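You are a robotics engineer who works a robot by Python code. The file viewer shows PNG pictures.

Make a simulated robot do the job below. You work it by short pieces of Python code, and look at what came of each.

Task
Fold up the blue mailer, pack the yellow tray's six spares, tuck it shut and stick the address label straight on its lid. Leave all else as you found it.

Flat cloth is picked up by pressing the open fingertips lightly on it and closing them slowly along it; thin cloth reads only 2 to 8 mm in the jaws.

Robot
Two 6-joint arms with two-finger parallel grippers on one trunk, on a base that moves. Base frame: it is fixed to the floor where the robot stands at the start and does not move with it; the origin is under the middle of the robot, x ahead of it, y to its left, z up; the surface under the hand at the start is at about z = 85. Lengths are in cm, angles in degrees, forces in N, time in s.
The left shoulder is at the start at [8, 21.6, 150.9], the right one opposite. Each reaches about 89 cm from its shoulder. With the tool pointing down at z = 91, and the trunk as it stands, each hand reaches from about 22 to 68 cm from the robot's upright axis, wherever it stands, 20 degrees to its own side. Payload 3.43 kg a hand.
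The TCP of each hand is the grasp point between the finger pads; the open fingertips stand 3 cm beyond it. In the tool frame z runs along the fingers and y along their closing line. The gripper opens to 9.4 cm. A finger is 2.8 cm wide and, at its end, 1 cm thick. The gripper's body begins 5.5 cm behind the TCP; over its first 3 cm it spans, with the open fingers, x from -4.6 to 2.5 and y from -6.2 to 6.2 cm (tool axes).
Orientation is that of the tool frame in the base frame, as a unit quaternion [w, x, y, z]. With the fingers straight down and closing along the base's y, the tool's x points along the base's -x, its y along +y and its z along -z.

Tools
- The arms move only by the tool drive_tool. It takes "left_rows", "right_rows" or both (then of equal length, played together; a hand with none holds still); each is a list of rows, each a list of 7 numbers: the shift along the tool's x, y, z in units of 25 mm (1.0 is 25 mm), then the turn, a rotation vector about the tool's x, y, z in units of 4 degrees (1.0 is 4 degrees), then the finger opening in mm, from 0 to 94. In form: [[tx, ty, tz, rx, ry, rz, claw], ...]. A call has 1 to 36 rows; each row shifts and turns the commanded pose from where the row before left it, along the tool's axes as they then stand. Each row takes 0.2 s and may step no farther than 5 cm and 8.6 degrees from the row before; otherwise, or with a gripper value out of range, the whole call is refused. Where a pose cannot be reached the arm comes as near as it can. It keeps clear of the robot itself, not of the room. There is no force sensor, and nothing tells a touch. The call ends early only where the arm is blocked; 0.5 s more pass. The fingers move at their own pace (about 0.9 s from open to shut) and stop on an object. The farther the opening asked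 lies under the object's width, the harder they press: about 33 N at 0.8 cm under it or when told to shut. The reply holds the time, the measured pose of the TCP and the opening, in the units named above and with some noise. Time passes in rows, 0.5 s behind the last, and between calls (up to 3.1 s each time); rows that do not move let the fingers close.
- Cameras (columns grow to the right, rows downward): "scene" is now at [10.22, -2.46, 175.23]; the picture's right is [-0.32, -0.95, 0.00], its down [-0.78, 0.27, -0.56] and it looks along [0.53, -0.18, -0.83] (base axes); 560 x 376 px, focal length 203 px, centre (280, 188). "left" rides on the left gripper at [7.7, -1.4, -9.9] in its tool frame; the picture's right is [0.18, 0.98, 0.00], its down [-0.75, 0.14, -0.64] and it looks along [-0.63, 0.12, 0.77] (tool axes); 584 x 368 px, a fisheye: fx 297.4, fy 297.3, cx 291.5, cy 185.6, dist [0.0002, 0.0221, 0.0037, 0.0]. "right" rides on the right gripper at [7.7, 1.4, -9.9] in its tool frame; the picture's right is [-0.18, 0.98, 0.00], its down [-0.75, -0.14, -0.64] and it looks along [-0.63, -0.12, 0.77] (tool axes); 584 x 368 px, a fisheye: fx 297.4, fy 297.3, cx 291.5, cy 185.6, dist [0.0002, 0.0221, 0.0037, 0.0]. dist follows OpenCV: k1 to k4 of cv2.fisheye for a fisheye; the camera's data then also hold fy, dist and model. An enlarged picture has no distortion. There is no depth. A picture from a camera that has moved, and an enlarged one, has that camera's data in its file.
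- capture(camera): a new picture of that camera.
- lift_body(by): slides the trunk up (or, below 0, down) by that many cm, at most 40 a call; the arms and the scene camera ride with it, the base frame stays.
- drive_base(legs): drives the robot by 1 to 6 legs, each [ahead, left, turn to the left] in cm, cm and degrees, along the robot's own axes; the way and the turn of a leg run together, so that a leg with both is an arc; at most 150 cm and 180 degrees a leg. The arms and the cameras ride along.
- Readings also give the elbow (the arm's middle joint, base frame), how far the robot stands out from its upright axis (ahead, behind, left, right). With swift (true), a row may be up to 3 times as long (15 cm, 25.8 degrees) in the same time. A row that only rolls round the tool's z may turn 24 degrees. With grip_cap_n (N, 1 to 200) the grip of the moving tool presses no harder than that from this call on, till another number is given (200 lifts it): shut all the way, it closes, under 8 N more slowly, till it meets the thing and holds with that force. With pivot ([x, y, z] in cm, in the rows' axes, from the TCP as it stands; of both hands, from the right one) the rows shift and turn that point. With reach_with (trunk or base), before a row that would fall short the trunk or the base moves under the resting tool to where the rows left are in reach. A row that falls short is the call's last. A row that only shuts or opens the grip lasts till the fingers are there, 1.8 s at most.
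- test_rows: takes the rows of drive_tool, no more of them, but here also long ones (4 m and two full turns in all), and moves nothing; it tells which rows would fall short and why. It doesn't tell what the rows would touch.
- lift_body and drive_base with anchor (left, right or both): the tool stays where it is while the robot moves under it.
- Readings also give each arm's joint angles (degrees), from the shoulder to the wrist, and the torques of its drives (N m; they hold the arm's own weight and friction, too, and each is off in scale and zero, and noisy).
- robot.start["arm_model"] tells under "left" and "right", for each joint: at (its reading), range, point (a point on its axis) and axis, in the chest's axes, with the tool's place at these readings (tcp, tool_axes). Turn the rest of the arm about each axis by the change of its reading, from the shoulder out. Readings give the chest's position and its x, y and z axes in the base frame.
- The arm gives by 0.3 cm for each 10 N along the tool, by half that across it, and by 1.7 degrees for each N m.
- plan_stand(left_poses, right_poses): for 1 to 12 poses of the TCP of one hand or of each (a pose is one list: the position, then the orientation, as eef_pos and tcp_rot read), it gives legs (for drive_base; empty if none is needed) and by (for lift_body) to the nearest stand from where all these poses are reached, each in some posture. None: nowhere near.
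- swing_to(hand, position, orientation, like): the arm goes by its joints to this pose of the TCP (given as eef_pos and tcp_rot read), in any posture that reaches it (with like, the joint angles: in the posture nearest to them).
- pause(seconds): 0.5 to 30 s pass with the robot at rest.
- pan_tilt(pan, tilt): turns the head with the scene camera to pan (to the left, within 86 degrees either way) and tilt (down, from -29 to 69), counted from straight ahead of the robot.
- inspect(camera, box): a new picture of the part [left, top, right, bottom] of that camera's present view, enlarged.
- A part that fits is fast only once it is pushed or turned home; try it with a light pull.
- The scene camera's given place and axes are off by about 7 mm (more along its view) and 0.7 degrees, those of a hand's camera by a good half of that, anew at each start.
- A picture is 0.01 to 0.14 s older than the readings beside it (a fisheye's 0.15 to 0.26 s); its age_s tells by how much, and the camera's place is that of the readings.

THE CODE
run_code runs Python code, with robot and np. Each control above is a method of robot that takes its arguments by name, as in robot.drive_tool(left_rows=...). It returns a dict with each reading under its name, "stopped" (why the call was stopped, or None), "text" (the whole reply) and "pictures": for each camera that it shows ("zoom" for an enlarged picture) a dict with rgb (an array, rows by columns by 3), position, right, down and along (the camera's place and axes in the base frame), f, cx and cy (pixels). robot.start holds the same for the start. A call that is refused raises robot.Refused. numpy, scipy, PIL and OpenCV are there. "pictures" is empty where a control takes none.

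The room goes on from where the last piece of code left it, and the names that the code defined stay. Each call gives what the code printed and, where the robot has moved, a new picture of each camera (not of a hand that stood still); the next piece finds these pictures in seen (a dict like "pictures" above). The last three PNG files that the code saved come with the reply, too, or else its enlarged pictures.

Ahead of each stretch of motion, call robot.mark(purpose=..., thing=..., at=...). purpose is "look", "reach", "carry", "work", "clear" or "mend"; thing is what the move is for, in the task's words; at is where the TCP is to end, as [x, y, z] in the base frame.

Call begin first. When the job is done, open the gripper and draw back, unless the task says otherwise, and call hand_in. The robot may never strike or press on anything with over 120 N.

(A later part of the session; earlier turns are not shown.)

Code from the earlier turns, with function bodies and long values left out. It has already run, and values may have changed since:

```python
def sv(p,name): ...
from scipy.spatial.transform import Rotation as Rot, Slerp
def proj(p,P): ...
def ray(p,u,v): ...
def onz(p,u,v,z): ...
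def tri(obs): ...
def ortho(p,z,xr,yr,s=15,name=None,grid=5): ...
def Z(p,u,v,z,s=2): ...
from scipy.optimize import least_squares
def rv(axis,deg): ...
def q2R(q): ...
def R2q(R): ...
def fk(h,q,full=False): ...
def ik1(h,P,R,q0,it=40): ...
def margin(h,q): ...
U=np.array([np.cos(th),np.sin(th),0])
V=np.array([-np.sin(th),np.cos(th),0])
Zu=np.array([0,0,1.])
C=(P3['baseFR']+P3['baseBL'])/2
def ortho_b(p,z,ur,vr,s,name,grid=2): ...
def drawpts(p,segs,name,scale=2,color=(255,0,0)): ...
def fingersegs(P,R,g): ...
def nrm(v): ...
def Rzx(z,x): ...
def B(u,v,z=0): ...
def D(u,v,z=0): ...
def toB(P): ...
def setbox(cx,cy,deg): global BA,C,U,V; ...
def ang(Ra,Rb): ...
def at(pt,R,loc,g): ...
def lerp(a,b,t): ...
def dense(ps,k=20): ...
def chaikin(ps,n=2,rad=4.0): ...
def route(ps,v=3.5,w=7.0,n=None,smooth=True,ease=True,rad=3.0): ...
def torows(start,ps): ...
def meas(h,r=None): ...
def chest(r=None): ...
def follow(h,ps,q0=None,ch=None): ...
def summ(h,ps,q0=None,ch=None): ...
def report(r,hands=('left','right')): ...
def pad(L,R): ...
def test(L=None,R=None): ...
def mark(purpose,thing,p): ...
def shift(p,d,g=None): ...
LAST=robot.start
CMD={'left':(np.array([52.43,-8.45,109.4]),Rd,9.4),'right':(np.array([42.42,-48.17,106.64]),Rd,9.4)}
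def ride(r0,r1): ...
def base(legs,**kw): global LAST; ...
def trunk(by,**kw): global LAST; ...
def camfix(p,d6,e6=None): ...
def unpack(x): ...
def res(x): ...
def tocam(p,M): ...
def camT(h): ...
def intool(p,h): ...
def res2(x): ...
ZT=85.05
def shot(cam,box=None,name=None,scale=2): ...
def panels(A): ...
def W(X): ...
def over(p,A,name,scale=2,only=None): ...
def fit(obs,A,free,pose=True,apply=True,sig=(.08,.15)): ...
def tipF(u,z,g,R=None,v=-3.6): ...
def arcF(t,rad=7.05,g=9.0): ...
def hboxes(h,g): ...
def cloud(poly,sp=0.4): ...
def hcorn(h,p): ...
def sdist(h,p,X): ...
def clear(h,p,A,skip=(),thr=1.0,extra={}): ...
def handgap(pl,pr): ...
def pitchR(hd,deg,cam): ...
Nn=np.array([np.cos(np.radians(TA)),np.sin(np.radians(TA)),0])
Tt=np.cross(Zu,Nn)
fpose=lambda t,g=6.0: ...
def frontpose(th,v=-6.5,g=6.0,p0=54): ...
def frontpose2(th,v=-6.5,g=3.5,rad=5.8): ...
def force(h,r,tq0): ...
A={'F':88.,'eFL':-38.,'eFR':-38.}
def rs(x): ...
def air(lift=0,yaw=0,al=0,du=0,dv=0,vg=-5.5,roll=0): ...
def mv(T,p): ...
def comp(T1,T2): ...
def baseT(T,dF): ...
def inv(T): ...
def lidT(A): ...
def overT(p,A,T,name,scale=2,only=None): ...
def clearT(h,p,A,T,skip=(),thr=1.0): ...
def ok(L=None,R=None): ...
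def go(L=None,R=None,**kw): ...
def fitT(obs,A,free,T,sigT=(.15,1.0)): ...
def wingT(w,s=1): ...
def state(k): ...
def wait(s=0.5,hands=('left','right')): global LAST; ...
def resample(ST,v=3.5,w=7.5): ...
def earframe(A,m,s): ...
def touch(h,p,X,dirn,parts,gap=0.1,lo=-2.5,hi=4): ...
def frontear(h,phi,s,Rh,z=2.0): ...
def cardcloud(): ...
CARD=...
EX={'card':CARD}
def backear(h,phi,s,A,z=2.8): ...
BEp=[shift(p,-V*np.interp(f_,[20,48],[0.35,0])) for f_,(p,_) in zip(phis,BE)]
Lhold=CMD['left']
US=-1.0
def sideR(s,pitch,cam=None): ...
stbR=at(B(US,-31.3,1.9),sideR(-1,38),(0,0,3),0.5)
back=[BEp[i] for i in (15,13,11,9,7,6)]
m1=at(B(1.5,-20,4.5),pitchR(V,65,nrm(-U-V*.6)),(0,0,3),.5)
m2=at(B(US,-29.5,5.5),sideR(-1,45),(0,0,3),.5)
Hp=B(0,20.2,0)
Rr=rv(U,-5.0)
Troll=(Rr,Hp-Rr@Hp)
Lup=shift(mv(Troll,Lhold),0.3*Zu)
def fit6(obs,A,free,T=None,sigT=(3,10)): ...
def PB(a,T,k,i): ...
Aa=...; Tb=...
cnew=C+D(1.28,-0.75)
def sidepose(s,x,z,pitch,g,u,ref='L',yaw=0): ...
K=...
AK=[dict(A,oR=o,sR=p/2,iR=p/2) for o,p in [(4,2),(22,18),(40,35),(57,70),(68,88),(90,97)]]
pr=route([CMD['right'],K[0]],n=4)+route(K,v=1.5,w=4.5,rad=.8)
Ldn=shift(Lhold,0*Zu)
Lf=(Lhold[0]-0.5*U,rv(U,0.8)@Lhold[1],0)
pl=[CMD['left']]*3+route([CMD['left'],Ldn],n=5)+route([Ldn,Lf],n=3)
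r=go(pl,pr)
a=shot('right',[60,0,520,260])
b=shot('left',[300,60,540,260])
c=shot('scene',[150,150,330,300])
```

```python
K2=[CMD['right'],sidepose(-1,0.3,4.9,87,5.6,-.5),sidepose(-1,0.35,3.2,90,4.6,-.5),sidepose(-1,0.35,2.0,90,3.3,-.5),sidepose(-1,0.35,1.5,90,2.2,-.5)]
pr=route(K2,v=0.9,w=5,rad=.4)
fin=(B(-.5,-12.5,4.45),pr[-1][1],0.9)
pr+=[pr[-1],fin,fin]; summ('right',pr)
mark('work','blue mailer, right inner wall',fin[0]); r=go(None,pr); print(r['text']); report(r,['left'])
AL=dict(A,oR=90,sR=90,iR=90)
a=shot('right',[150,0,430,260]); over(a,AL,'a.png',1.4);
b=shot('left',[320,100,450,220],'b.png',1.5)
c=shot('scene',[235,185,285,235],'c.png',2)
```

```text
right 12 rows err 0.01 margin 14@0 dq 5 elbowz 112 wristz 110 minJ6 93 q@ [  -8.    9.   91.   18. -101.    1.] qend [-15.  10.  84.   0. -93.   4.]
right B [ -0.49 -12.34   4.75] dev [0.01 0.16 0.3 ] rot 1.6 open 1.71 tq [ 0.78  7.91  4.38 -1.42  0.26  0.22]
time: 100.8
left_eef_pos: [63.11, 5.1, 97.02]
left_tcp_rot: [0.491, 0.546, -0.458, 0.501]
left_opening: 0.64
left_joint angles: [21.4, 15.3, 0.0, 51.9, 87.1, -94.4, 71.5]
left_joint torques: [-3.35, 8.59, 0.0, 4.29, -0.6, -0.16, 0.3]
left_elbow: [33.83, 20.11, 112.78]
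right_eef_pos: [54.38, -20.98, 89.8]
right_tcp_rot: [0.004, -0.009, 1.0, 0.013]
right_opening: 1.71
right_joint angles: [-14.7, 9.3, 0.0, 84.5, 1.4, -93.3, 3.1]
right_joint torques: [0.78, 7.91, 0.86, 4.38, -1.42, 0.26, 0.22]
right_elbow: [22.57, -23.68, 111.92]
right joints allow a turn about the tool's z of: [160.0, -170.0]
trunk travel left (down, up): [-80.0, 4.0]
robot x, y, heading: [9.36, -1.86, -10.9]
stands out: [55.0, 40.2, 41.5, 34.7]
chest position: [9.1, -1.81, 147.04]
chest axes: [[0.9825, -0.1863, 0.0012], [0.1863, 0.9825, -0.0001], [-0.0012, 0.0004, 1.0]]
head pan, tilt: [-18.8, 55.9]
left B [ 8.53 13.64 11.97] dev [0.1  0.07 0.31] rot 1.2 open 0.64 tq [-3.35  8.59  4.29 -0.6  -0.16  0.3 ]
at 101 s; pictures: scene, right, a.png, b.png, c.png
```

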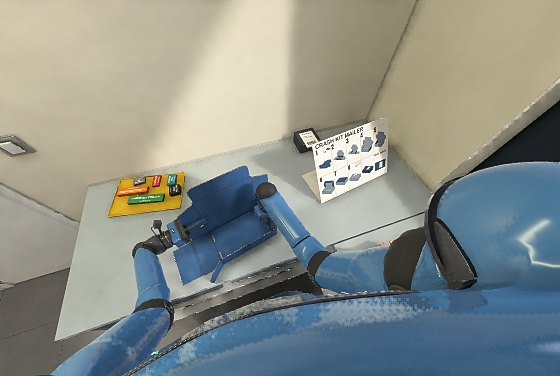

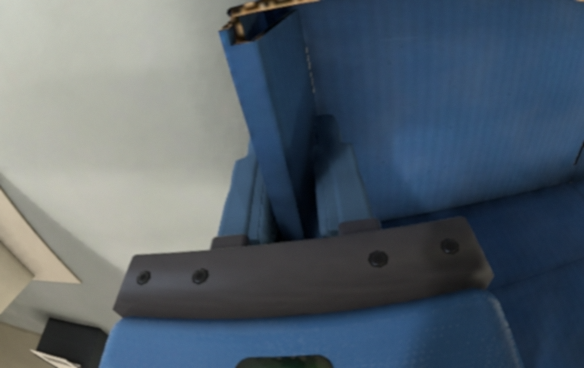

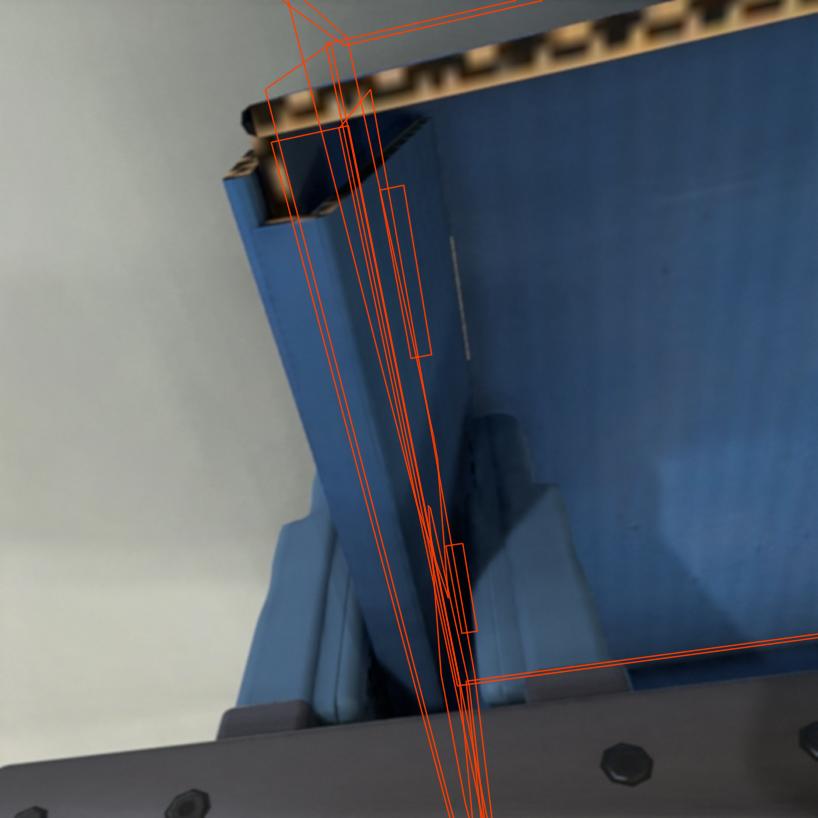

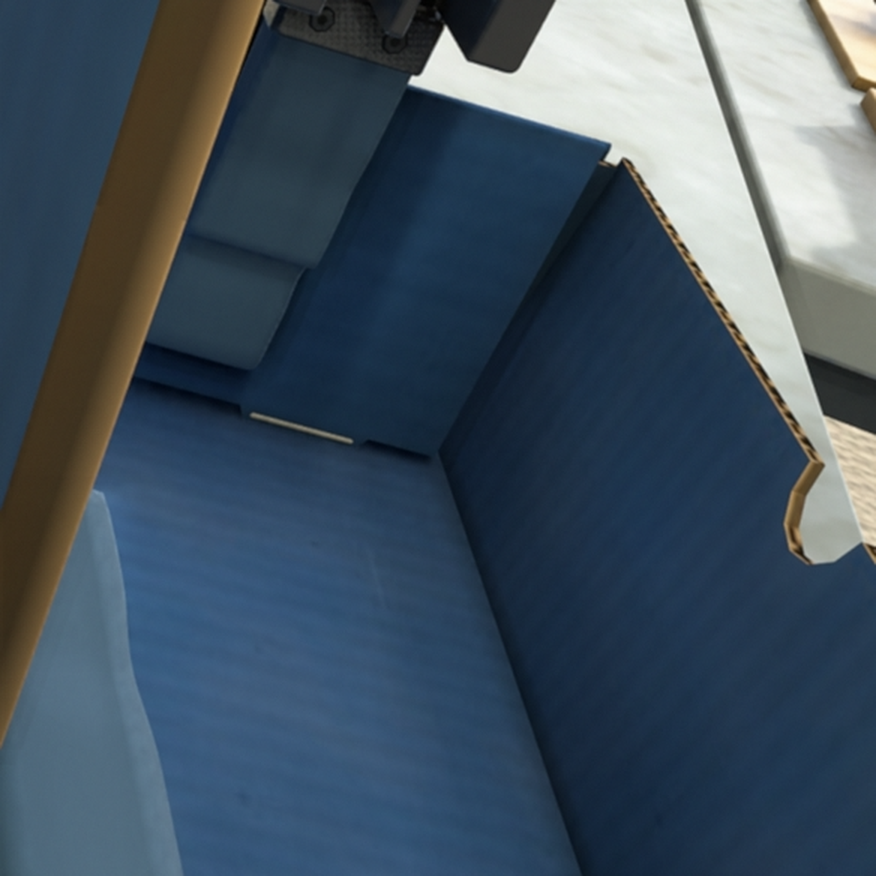

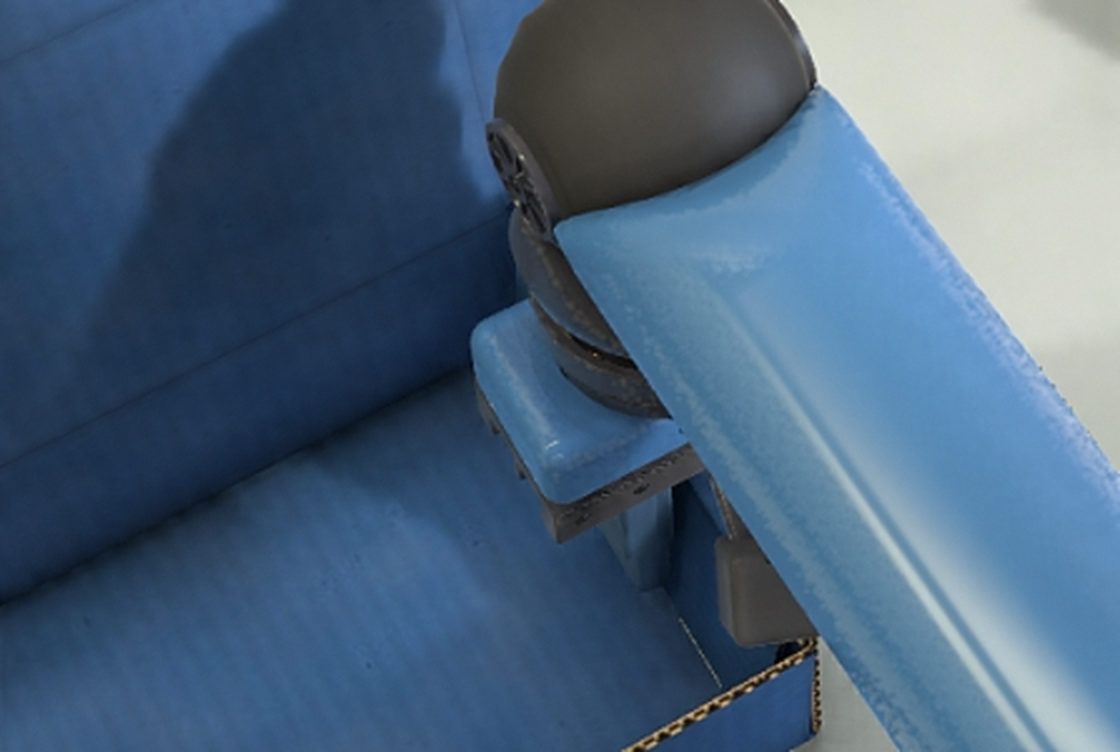

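```python
f2=shift(CMD['right'],D(0,0.1,0.55),0.0)
mark('work','blue mailer, right inner wall',f2[0]); r=go(None,[lerp(CMD['right'],f2,.6),f2,f2]); print(r['text'][:60]); report(r,['left'])
a=shot('right',[240,20,380,160]); over(a,AL,'a.png',1.4,only=['slotR-1','base']);
b=shot('left',[335,130,405,200],'b.png',1.3)
```

```text
right B [ -0.52 -12.53   4.93] dev [-0.02 -0.13 -0.07] rot 0.5 open 1.55 tq [-0.31 12.38  7.95 -0.25  0.26  0.07]
time: 101.7
left_eef_pos: [63.09, 5.02, 97.0]
left_tcp_rot: 
left B [ 8.51 13.56 11.95] dev [ 0.08 -0.01  0.29] rot 1.2 open 0.64 tq [-3.    8.76  3.93 -0.61 -0.01  0.2 ]
at 102 s; pictures: scene, a.png, b.png
```

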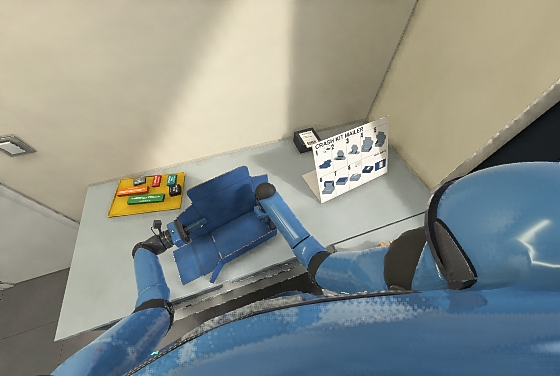

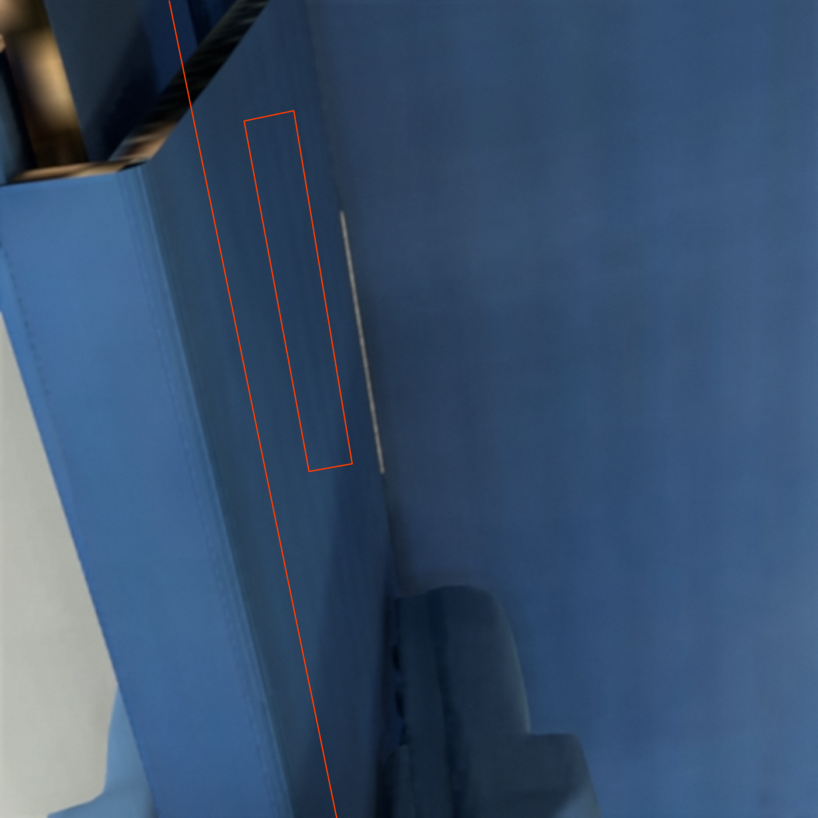

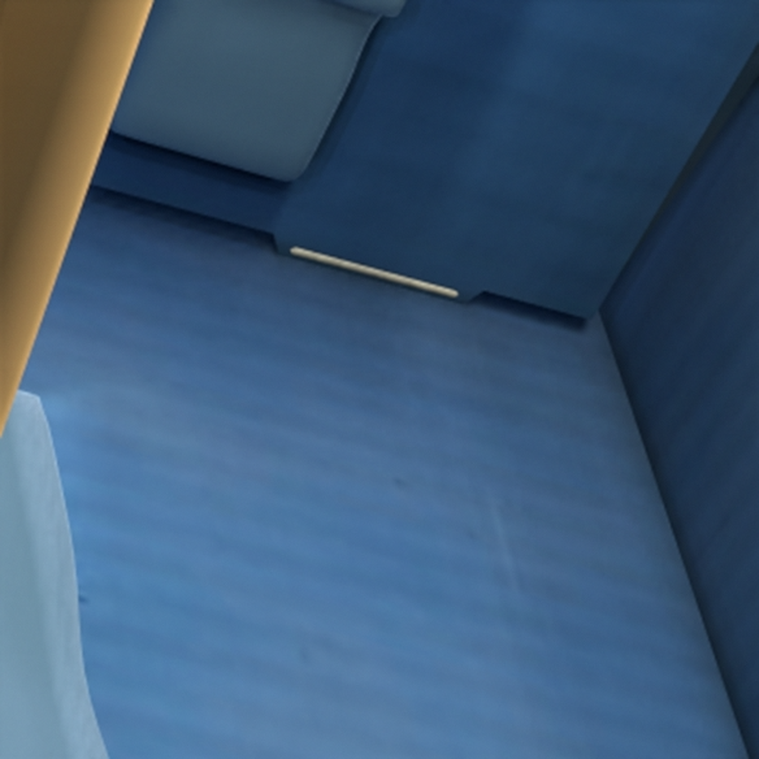

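```python
def T3(*obs): 
    X,e=tri([(p,u/s_,v/s_) for p,s_,u,v in obs]); return toB(X),round(e[0],2)
print(T3((a,1.4,342,211),(b,1.3,458,294)),T3((a,1.4,383,473),(b,1.3,291,250)))
print('tab',toB(Z(a,342,211,ZT+.3,1.4)),toB(Z(a,383,473,ZT+.3,1.4)),'strip inner',toB(Z(a,145,163,ZT+8.1,1.4)),toB(Z(a,300,818,ZT+8.1,1.4)),'outer',toB(Z(a,0,312,ZT+8.0,1.4)),toB(Z(a,165,818,ZT+8.0,1.4)))
a3=shot('right',[180,0,584,240]); over(a3,AL,'a.png',1.6);
c=shot('scene',[150,150,330,300]); over(c,AL,'c.png',2);
b3=shot('right',[205,0,305,70],'b.png',1.5)
```

```text
(array([ -5.14, -11.64,   0.48]), 0.01) (array([ -2.6 , -11.63,   0.44]), 0.0)
tab [ -5.11 -11.64   0.3 ] [ -2.54 -11.63   0.3 ] strip inner [ -7.36 -12.35   8.1 ] [ -3.79 -12.31   8.1 ] outer [ -6.85 -13.19   8.  ] [ -3.87 -13.12   8.  ]
at 102 s; pictures: a.png, c.png, b.png
```

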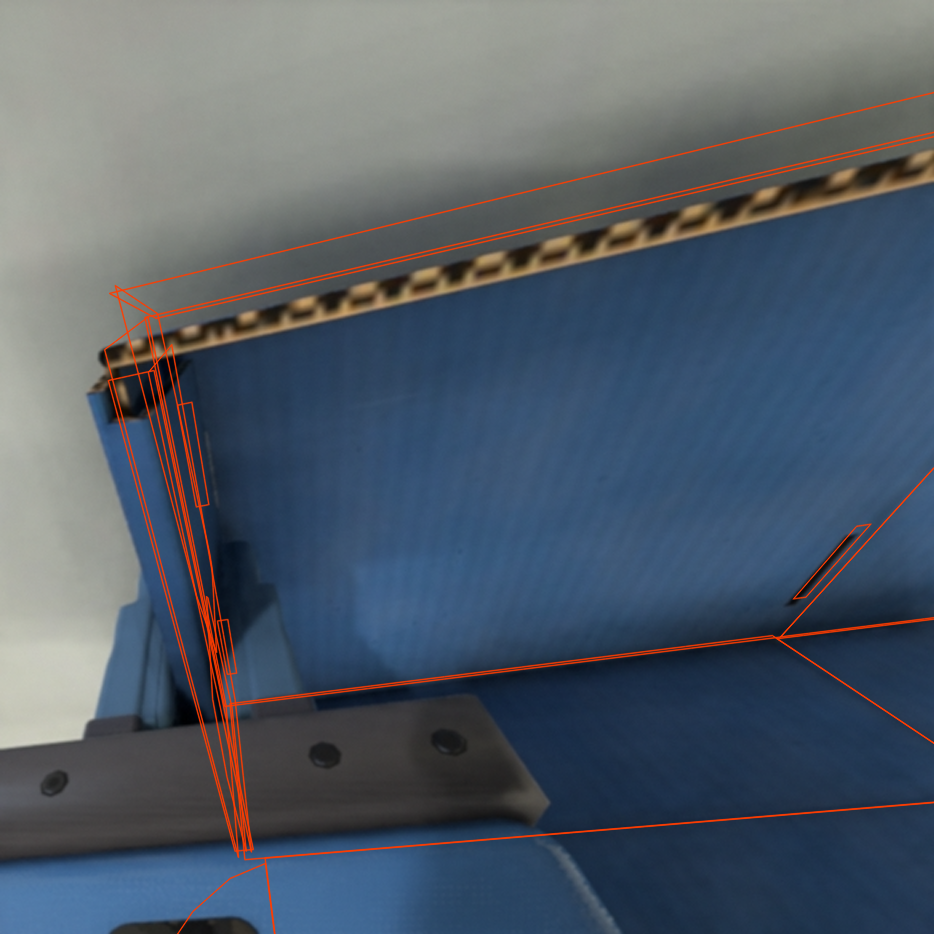

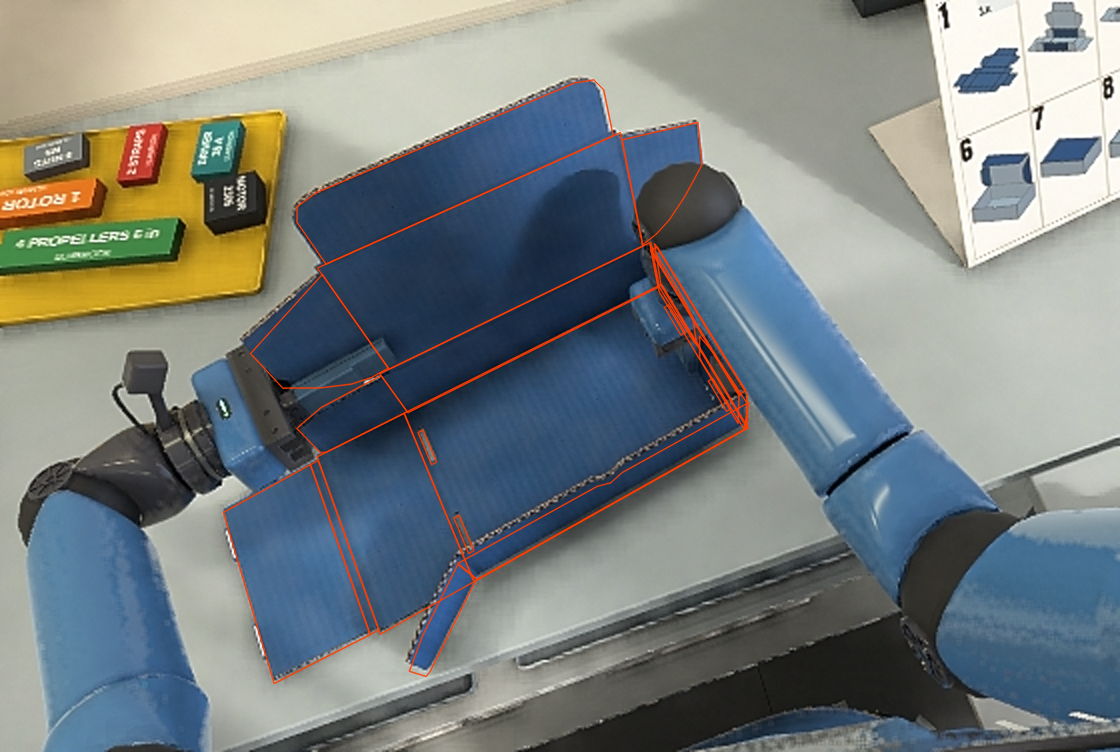

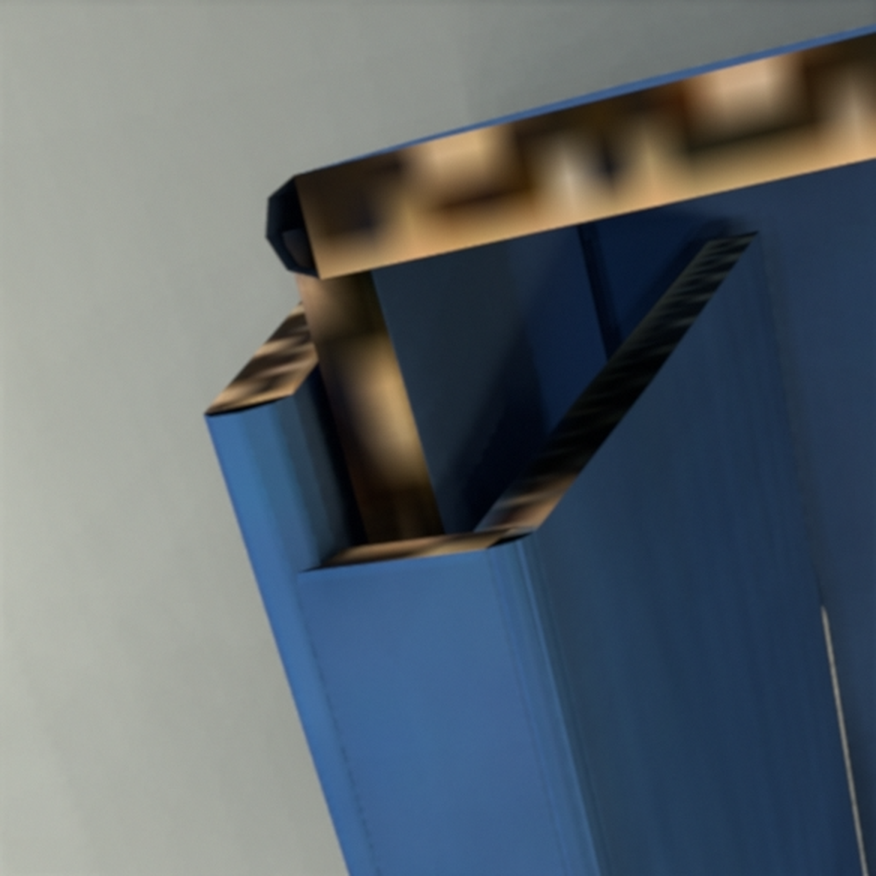

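```python
def rotabout(p,H,R): return (H+R@(p[0]-H),R@p[1],p[2])
f3=rotabout(shift(CMD['right'],D(0,0.05,0)),B(-.5,-12.5,8),rv(U,-6))
mark('work','blue mailer, right inner wall',f3[0]); r=go(None,route([CMD['right'],f3],n=4)); print([k for k in r if k not in robot.start]); report(r,['left'])
a=shot('right',[240,20,380,160],'a.png',1.2)
b=shot('left',[335,130,405,200],'b.png',1.2)
```

```text
right B [ -0.43 -12.72   5.05] dev [ 0.07 -0.06  0.05] rot 1.7 open 1.48 tq [ 0.28 11.61  7.54 -1.01  0.07  0.2 ]
["right joints allow a turn about the tool's z of"]
left B [ 8.5  13.59 11.94] dev [0.07 0.02 0.28] rot 1.5 open 0.64 tq [-4.47  8.45  4.74 -0.65  0.05  0.25]
at 103 s; pictures: scene, right, left, a.png, b.png
```

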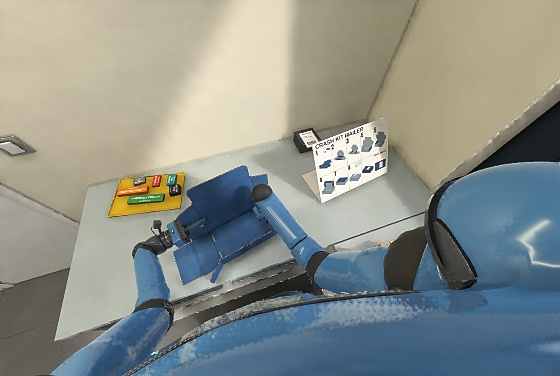

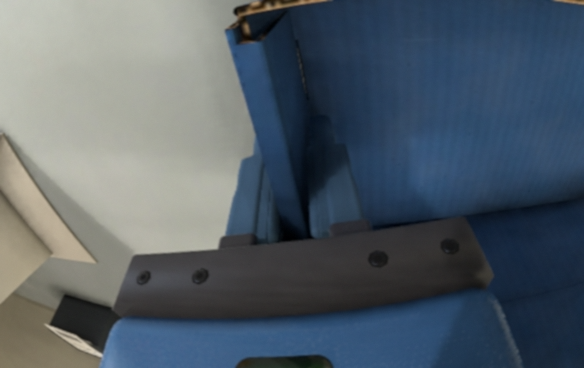

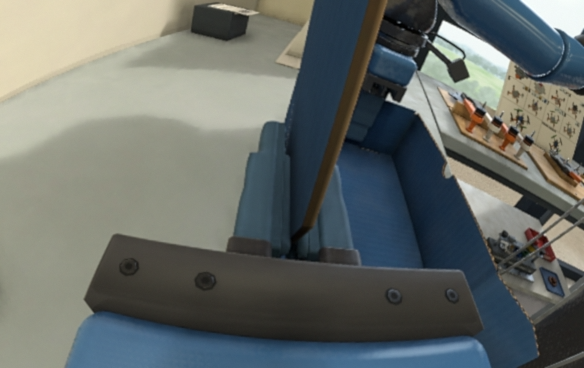

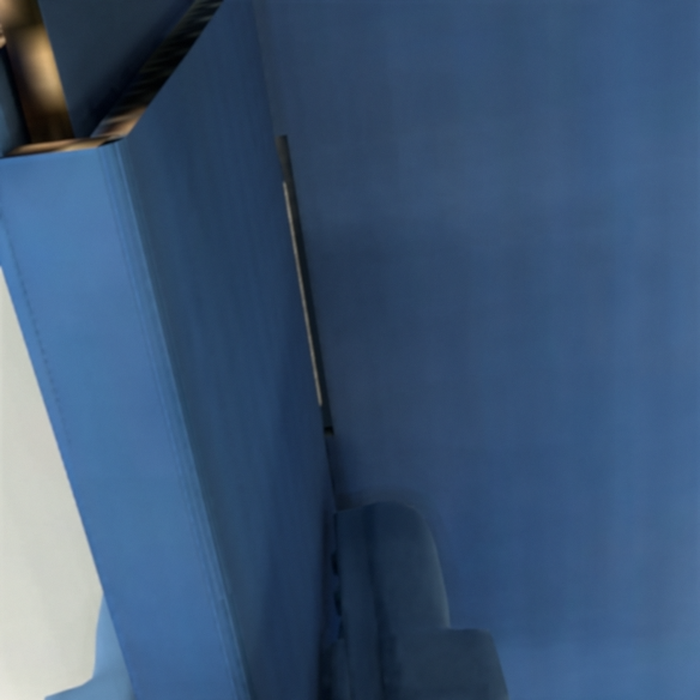

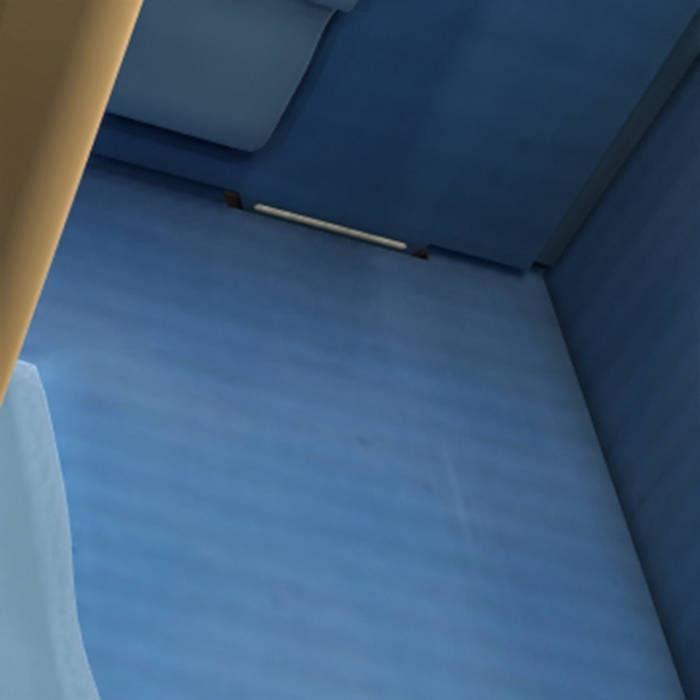

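```python
f4=shift(rotabout(CMD['right'],B(-.5,-12.5,8),rv(U,1.0)),-0.75*Zu)
mark('work','blue mailer, right inner wall',f4[0]); r=go(None,route([CMD['right'],f4],n=3)); print(r['text'][:30],r['text'][-200:]); report(r,['left'])
a=shot('right',[240,20,380,160],'a.png',1.2)
b=shot('left',[335,130,405,200],'b.png',1.2)
```

```text
right B [ -0.3  -12.87   4.77] dev [ 0.2  -0.26  0.52] rot 1.4 open 1.47 tq [-1.13  6.55  4.1   0.16  0.82  0.26]
time: 103.9
left_eef_pos: [63. -11.0]
stands out: [55.0, 40.2, 41.5, 34.7]
chest position: [8.89, -1.8, 147.05]
chest axes: [[0.9824, -0.1867, 0.0017], [0.1867, 0.9824, 0.0002], [-0.0017, 0.0001, 1.0]]
head pan, tilt: [-18.8, 55.8]
left B [ 8.59 13.46 11.9 ] dev [ 0.16 -0.11  0.24] rot 1.1 open 0.64 tq [-3.92  8.66  4.42 -0.47 -0.7   0.25]
at 104 s; pictures: scene, left, a.png, b.png
```

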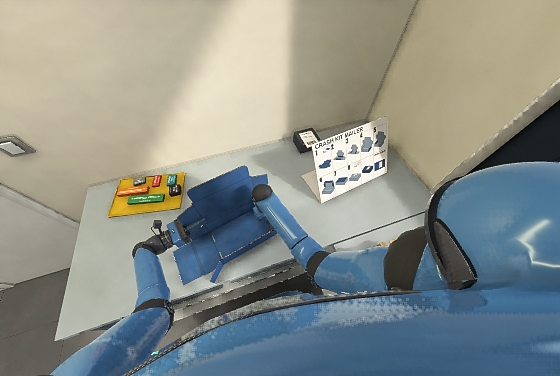

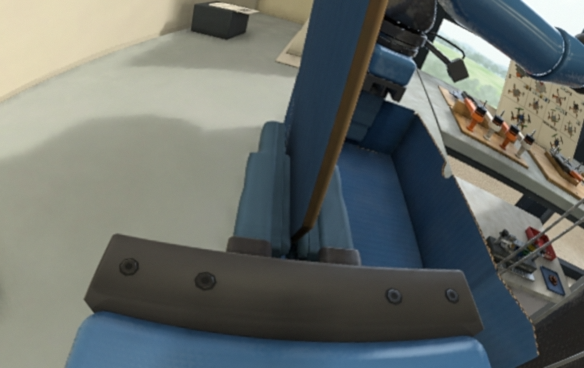

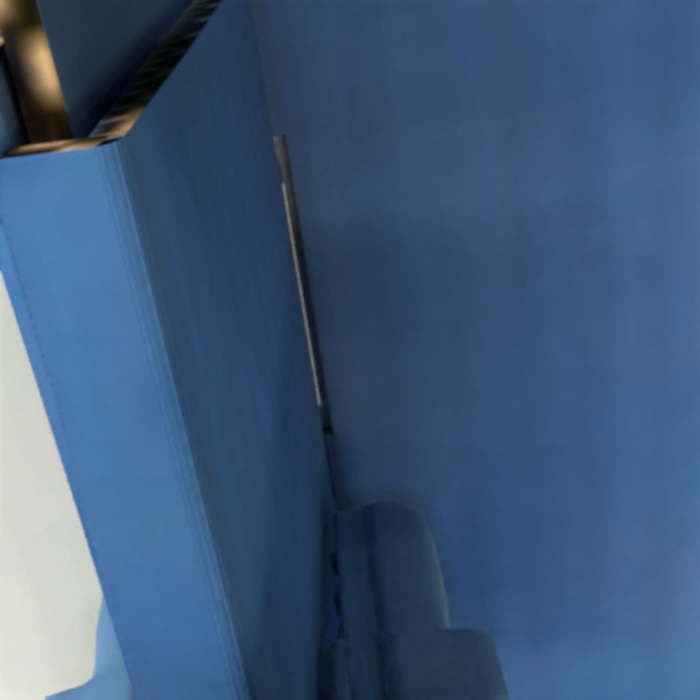

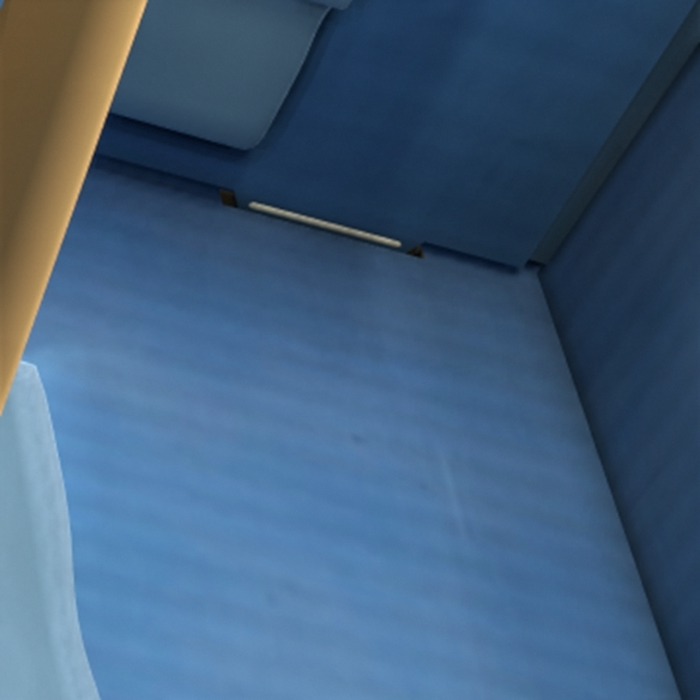

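```python
f5=(B(-.4,-12.7,4.9),sideR(-1,90),4.0)
mark('clear','blue mailer, right side wall',f5[0]); r=go(None,[shift(CMD['right'],0.3*Zu,1.9),lerp(shift(CMD['right'],0.3*Zu,1.9),f5,.5),f5,f5]); report(r,['left'])
a=shot('right',[200,0,400,200],'a.png',1.3)
b=shot('left',[335,130,405,200],'b.png',1.2)
```

```text
right B [ -0.32 -12.87   4.8 ] dev [ 0.08 -0.17 -0.1 ] rot 0.4 open 4.04 tq [-0.19 11.51  7.83 -0.09  0.21  0.04]
left B [ 8.68 13.5  11.94] dev [ 0.25 -0.07  0.28] rot 1.1 open 0.64 tq [-2.51  8.45  3.89 -0.61 -0.21  0.25]
at 105 s; pictures: scene, right, a.png, b.png
```

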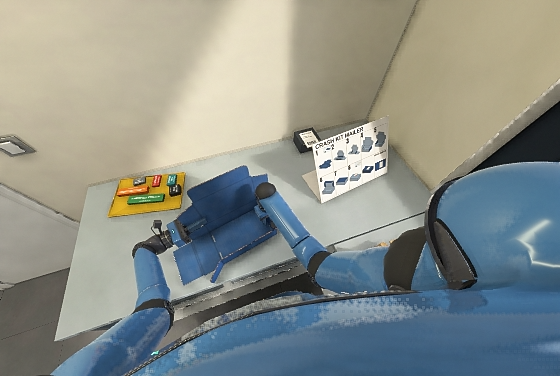

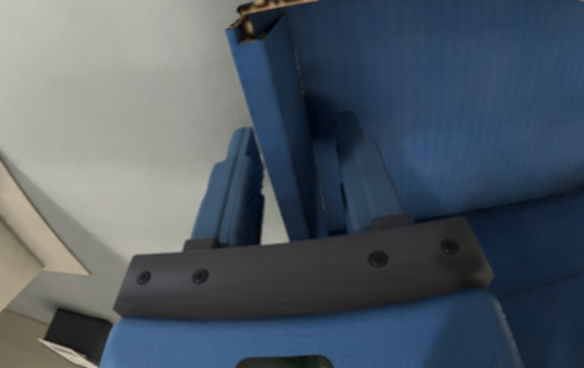

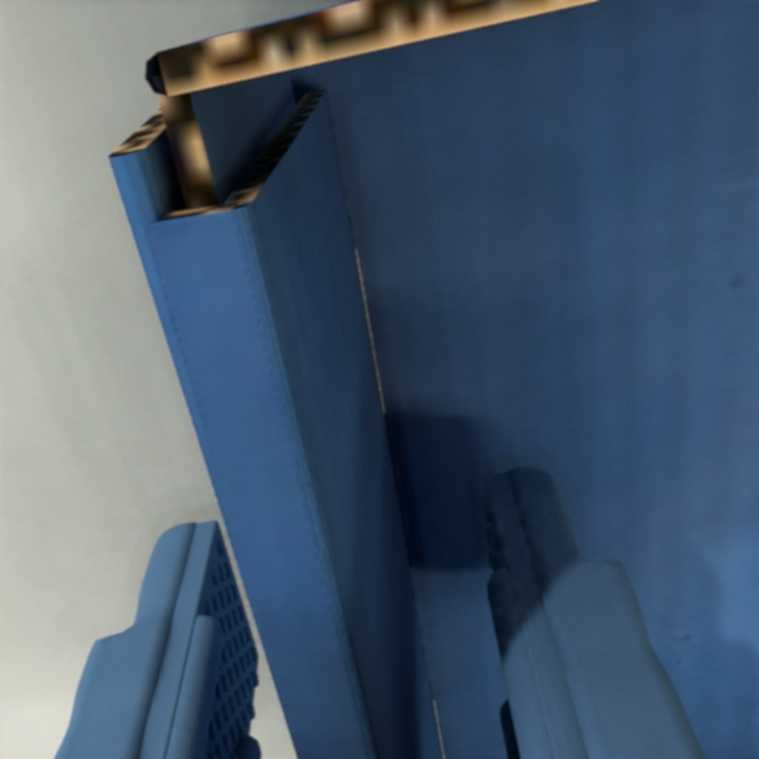

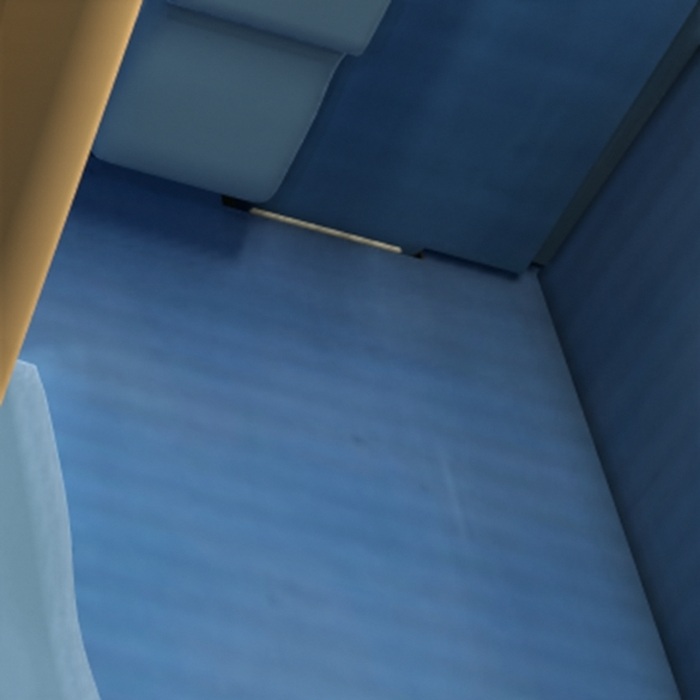

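```python
vi=toB(Z(a,375,758,ZT+8.1,1.3)); vo=toB(Z(a,298,758,ZT+8.0,1.3)); print(vi,vo,toB(Z(a,245,208,ZT+8.1,1.3)))
vp=vi[1]-0.45
top=(B(-.2,vp-2.0,3+8.9),sideR(-1,90),4.0); prs=shift(top,-1.25*Zu)
up=shift(CMD['right'],Zu*6.9)
pr=route([CMD['right'],up,top],rad=.4)+[lerp(top,prs,.6),prs,prs]; print([clear('right',p,AL,thr=0.3) for p in pr]); summ('right',pr)
mark('work','blue mailer, right side wall top',prs[0]); r=go(None,pr); print(r['text'][:30],r['text'][-60:])
a=shot('right',[150,0,400,250],'a.png',1.3)
b=shot('left',[335,130,405,200],'b.png',1.2)
```

```text
[ -2.17 -12.48   8.1 ] [ -2.21 -13.27   8.  ] [ -7.28 -12.56   8.1 ]
[[], [], [], [], [], ['oR/f+ 0.23', 'iR/f+ 0.23'], ['oR/f+ -0.16', 'sR/f+ -0.19', 'iR/f+ -0.27'], ['oR/f+ -0.16', 'sR/f+ -0.19', 'iR/f+ -0.27']]
right 8 rows err 0.01 margin 9@4 dq 4 elbowz 112 wristz 111 minJ6 96 q@ [ -12.   10.   96.   -0. -106.    1.] qend [ -12.   10.   94.   -0. -104.    1.]
right B [ -0.15 -14.91  11.01] dev [0.05 0.02 0.36] rot 0.4 open 4.04 tq [ 0.11  8.32  4.66 -0.01  0.33  0.01]
time: 106.5
left_eef_pos: [63. 0001], [-0.0014, 0.0004, 1.0]]
head pan, tilt: [-18.8, 55.8]
at 107 s; pictures: scene, right, a.png, b.png
```

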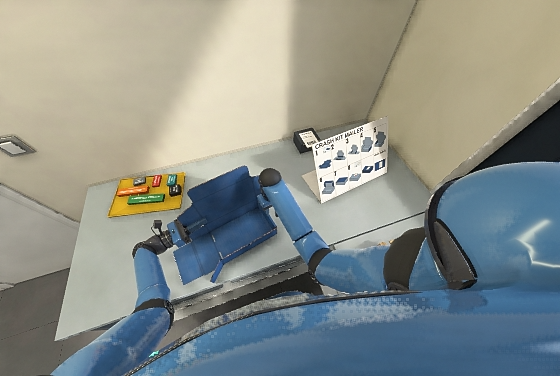

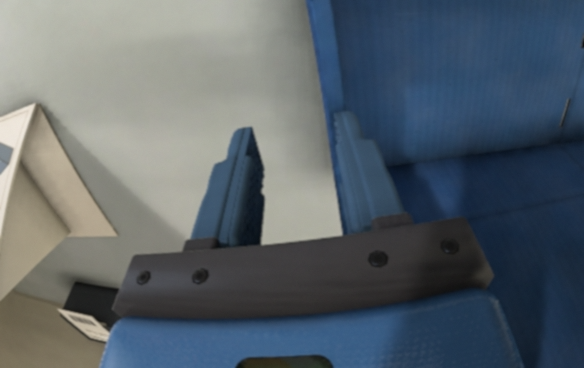

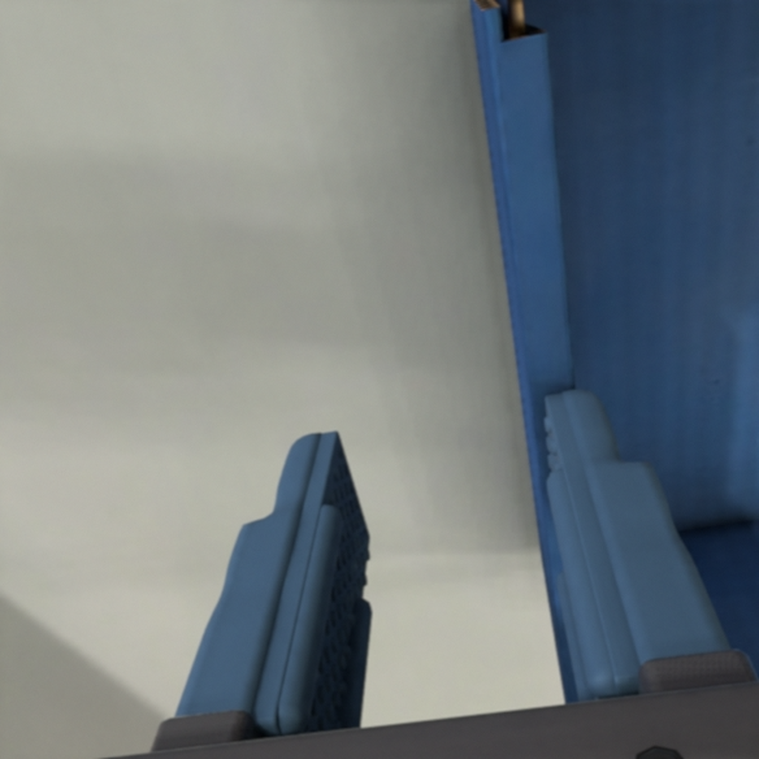

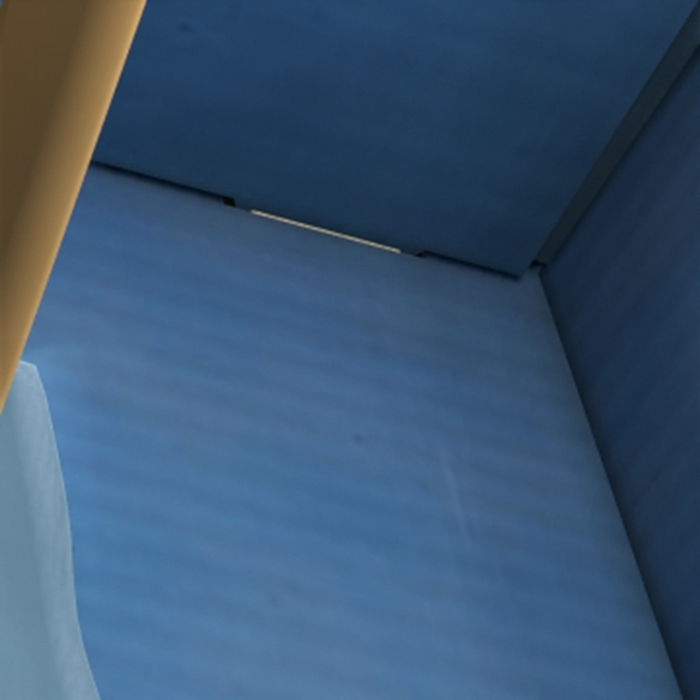

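```python
vw=(vi[1]+vo[1])/2; print(vw)
gR=(B(-.2,vw,3+2.3),rv(Zu,0.9)@sideR(-1,90),0.0)
pr=route([CMD['right'],top,(gR[0]+6.6*Zu,gR[1],3.5),(gR[0],gR[1],2.6)],rad=.4)+[gR]*3
mark('reach','blue mailer, right side wall',gR[0]); r=go(None,pr)
l0=(CMD['left'][0]+0.25*Zu,Lhold[1],0); l1=shift(l0,D(0.6,0,0),3.5); l2=shift(l1,-l1[1][:,2]*8.5+D(.8,0,0),3.5)
mark('clear','blue mailer, lid',l2[0]); r=go([l0,shift(l0,0*Zu,2),l1,l1]+route([l1,l2],n=5),None); report(r,['right'])
A.update(oR=90,sR=90,iR=90,eFR=90,eBR=90,B=83,D=-10,wL=5)
b=shot('left',[100,0,584,300]); over(b,A,'b.png',1.4);
c=shot('scene',[150,150,330,300]); over(c,A,'c.png',2);
```

```text
-12.875499896873173
right B [ -0.23 -12.93   5.19] dev [-0.03 -0.06 -0.11] rot 0.3 open 1.31 tq [ 1.22 10.77  7.75 -0.7  -0.18 -0.01]
left B [ 9.15 22.   12.08] dev [-0.01 -0.04 -0.01] rot 0.2 open 3.48 tq [-2.92 13.46  5.71  1.1  -0.45  0.13]
right B [ -0.14 -12.96   5.21] dev [ 0.06 -0.09 -0.09] rot 0.2 open 1.31 tq [-0.16 10.92  7.69 -0.04  0.03  0.06]
at 112 s; pictures: scene, right, left, b.png, c.png
```

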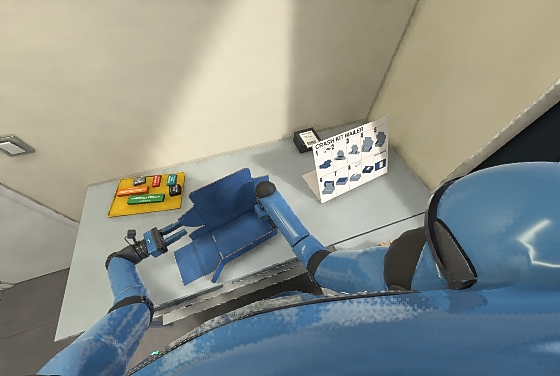

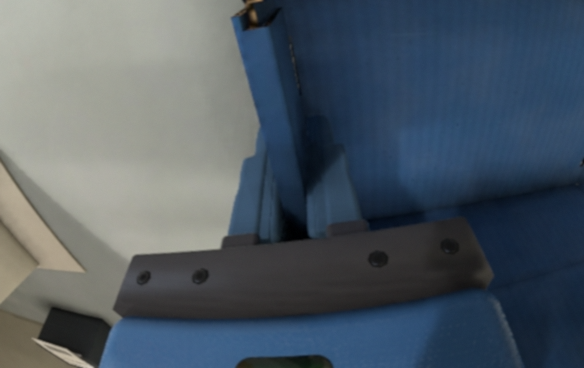

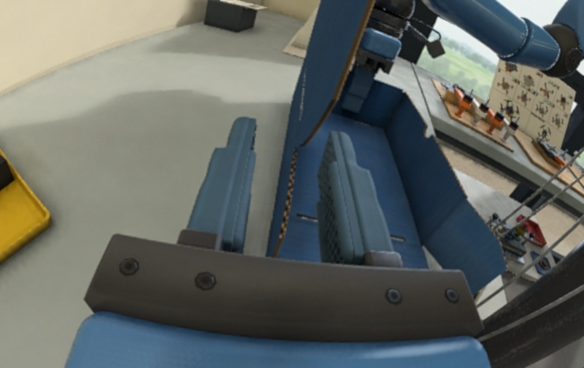

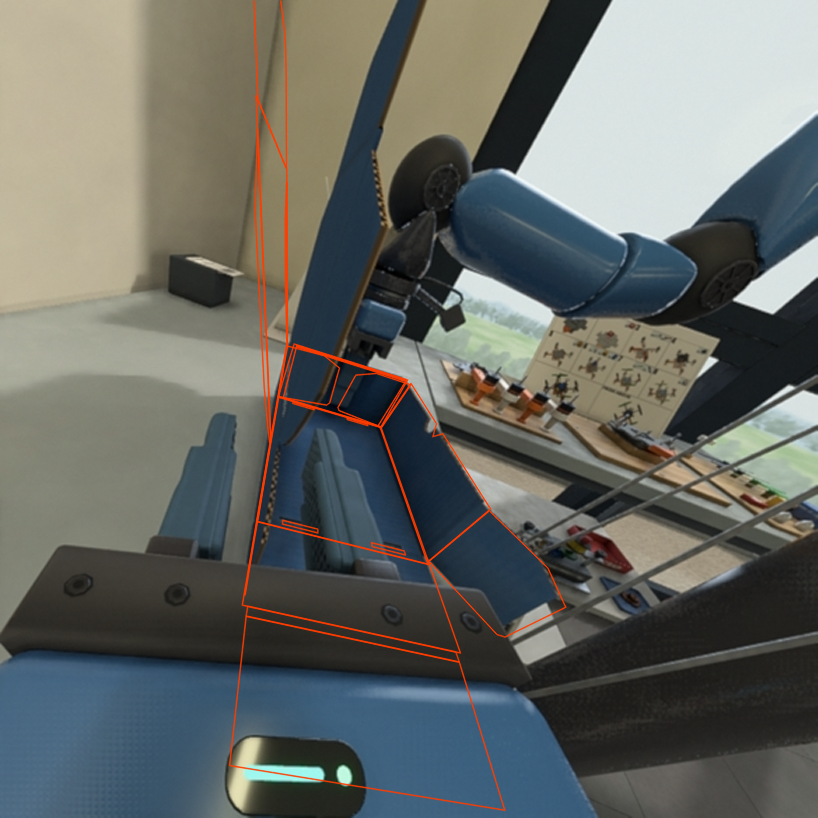

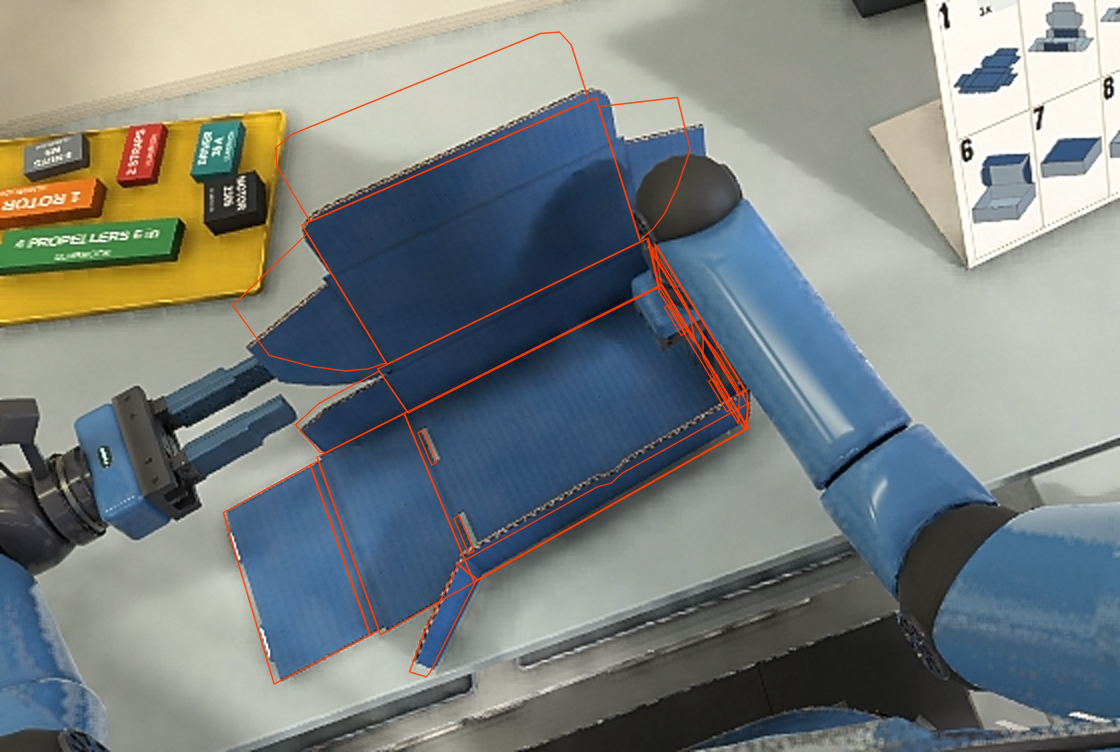

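```python
A.update(B=87,D=0,wL=8)
s=fit([(b,1.4,[('F',5,490,512),('F',6,428,560),('F',1,409,384),('eFL',3,562,605),('wL',5,386,226),('D',2,377,150),('slotL1',1,282,523),('slotL-1',1,404,554)]),
 (c,2,[('iL',1,279,681),('iL',2,226,512),('oL',1,383,633),('F',6,476,579),('F',5,464,557),('eFL',3,417,662),('F',1,746,391),('D',1,619,138),('D',2,324,276),('wR',5,702,126),('wL',5,247,347),('eBL',3,300,429),('T',5,309,224),('T',2,596,91)])],A,['F','B','D','T','eFL','wR','wL','eBL'])
print(C@Nn,C@Tt,BA); report(LAST); print(panels(A)['wL'])
```

```text
pose [54.87 -8.66  1.49] moved [ 0.15 -0.02  0.86] +- [0.22 0.24 0.57] {'F': (85.7, 1.5), 'B': (104.4, 5.3), 'D': (-23.1, 7.6), 'T': (13.3, 2.7), 'eFL': (-38.9, 2.1), 'wR': (-4.1, 4.4), 'wL': (1.3, 1.8), 'eBL': (-11.0, 3.6)} maxres 12.5
55.52524828424164 1.7773338691366665 1.4949101611927875
left B [ 9.34 21.88 12.08] dev [-0.01 -0.04 -0.01] rot 0.2 open 3.48 tq [-2.92 13.46  5.71  1.1  -0.45  0.13]
right B [ -0.48 -12.93   5.21] dev [ 0.06 -0.09 -0.09] rot 0.2 open 1.31 tq [-0.16 10.92  7.69 -0.04  0.03  0.06]
[[ 6.3  11.76  7.86]
 [ 6.33 13.2   8.26]
 [ 6.45 14.7   9.25]
 [ 6.75 16.6  11.43]
 [ 7.16 18.57 14.4 ]
 [ 8.04 18.57 20.08]
 [ 8.61 11.76 22.78]]
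at 112 s; pictures: none, as the robot has not moved
```

```python
A.update(B=87,D=0,wL=8,T=0,eBL=0)
b=shot('left',[220,0,400,270]); over(b,A,'b.png',1.8);
c=shot('scene',[170,160,300,290]); over(c,A,'c.png',2);
```

```text
at 112 s; pictures: b.png, c.png
```

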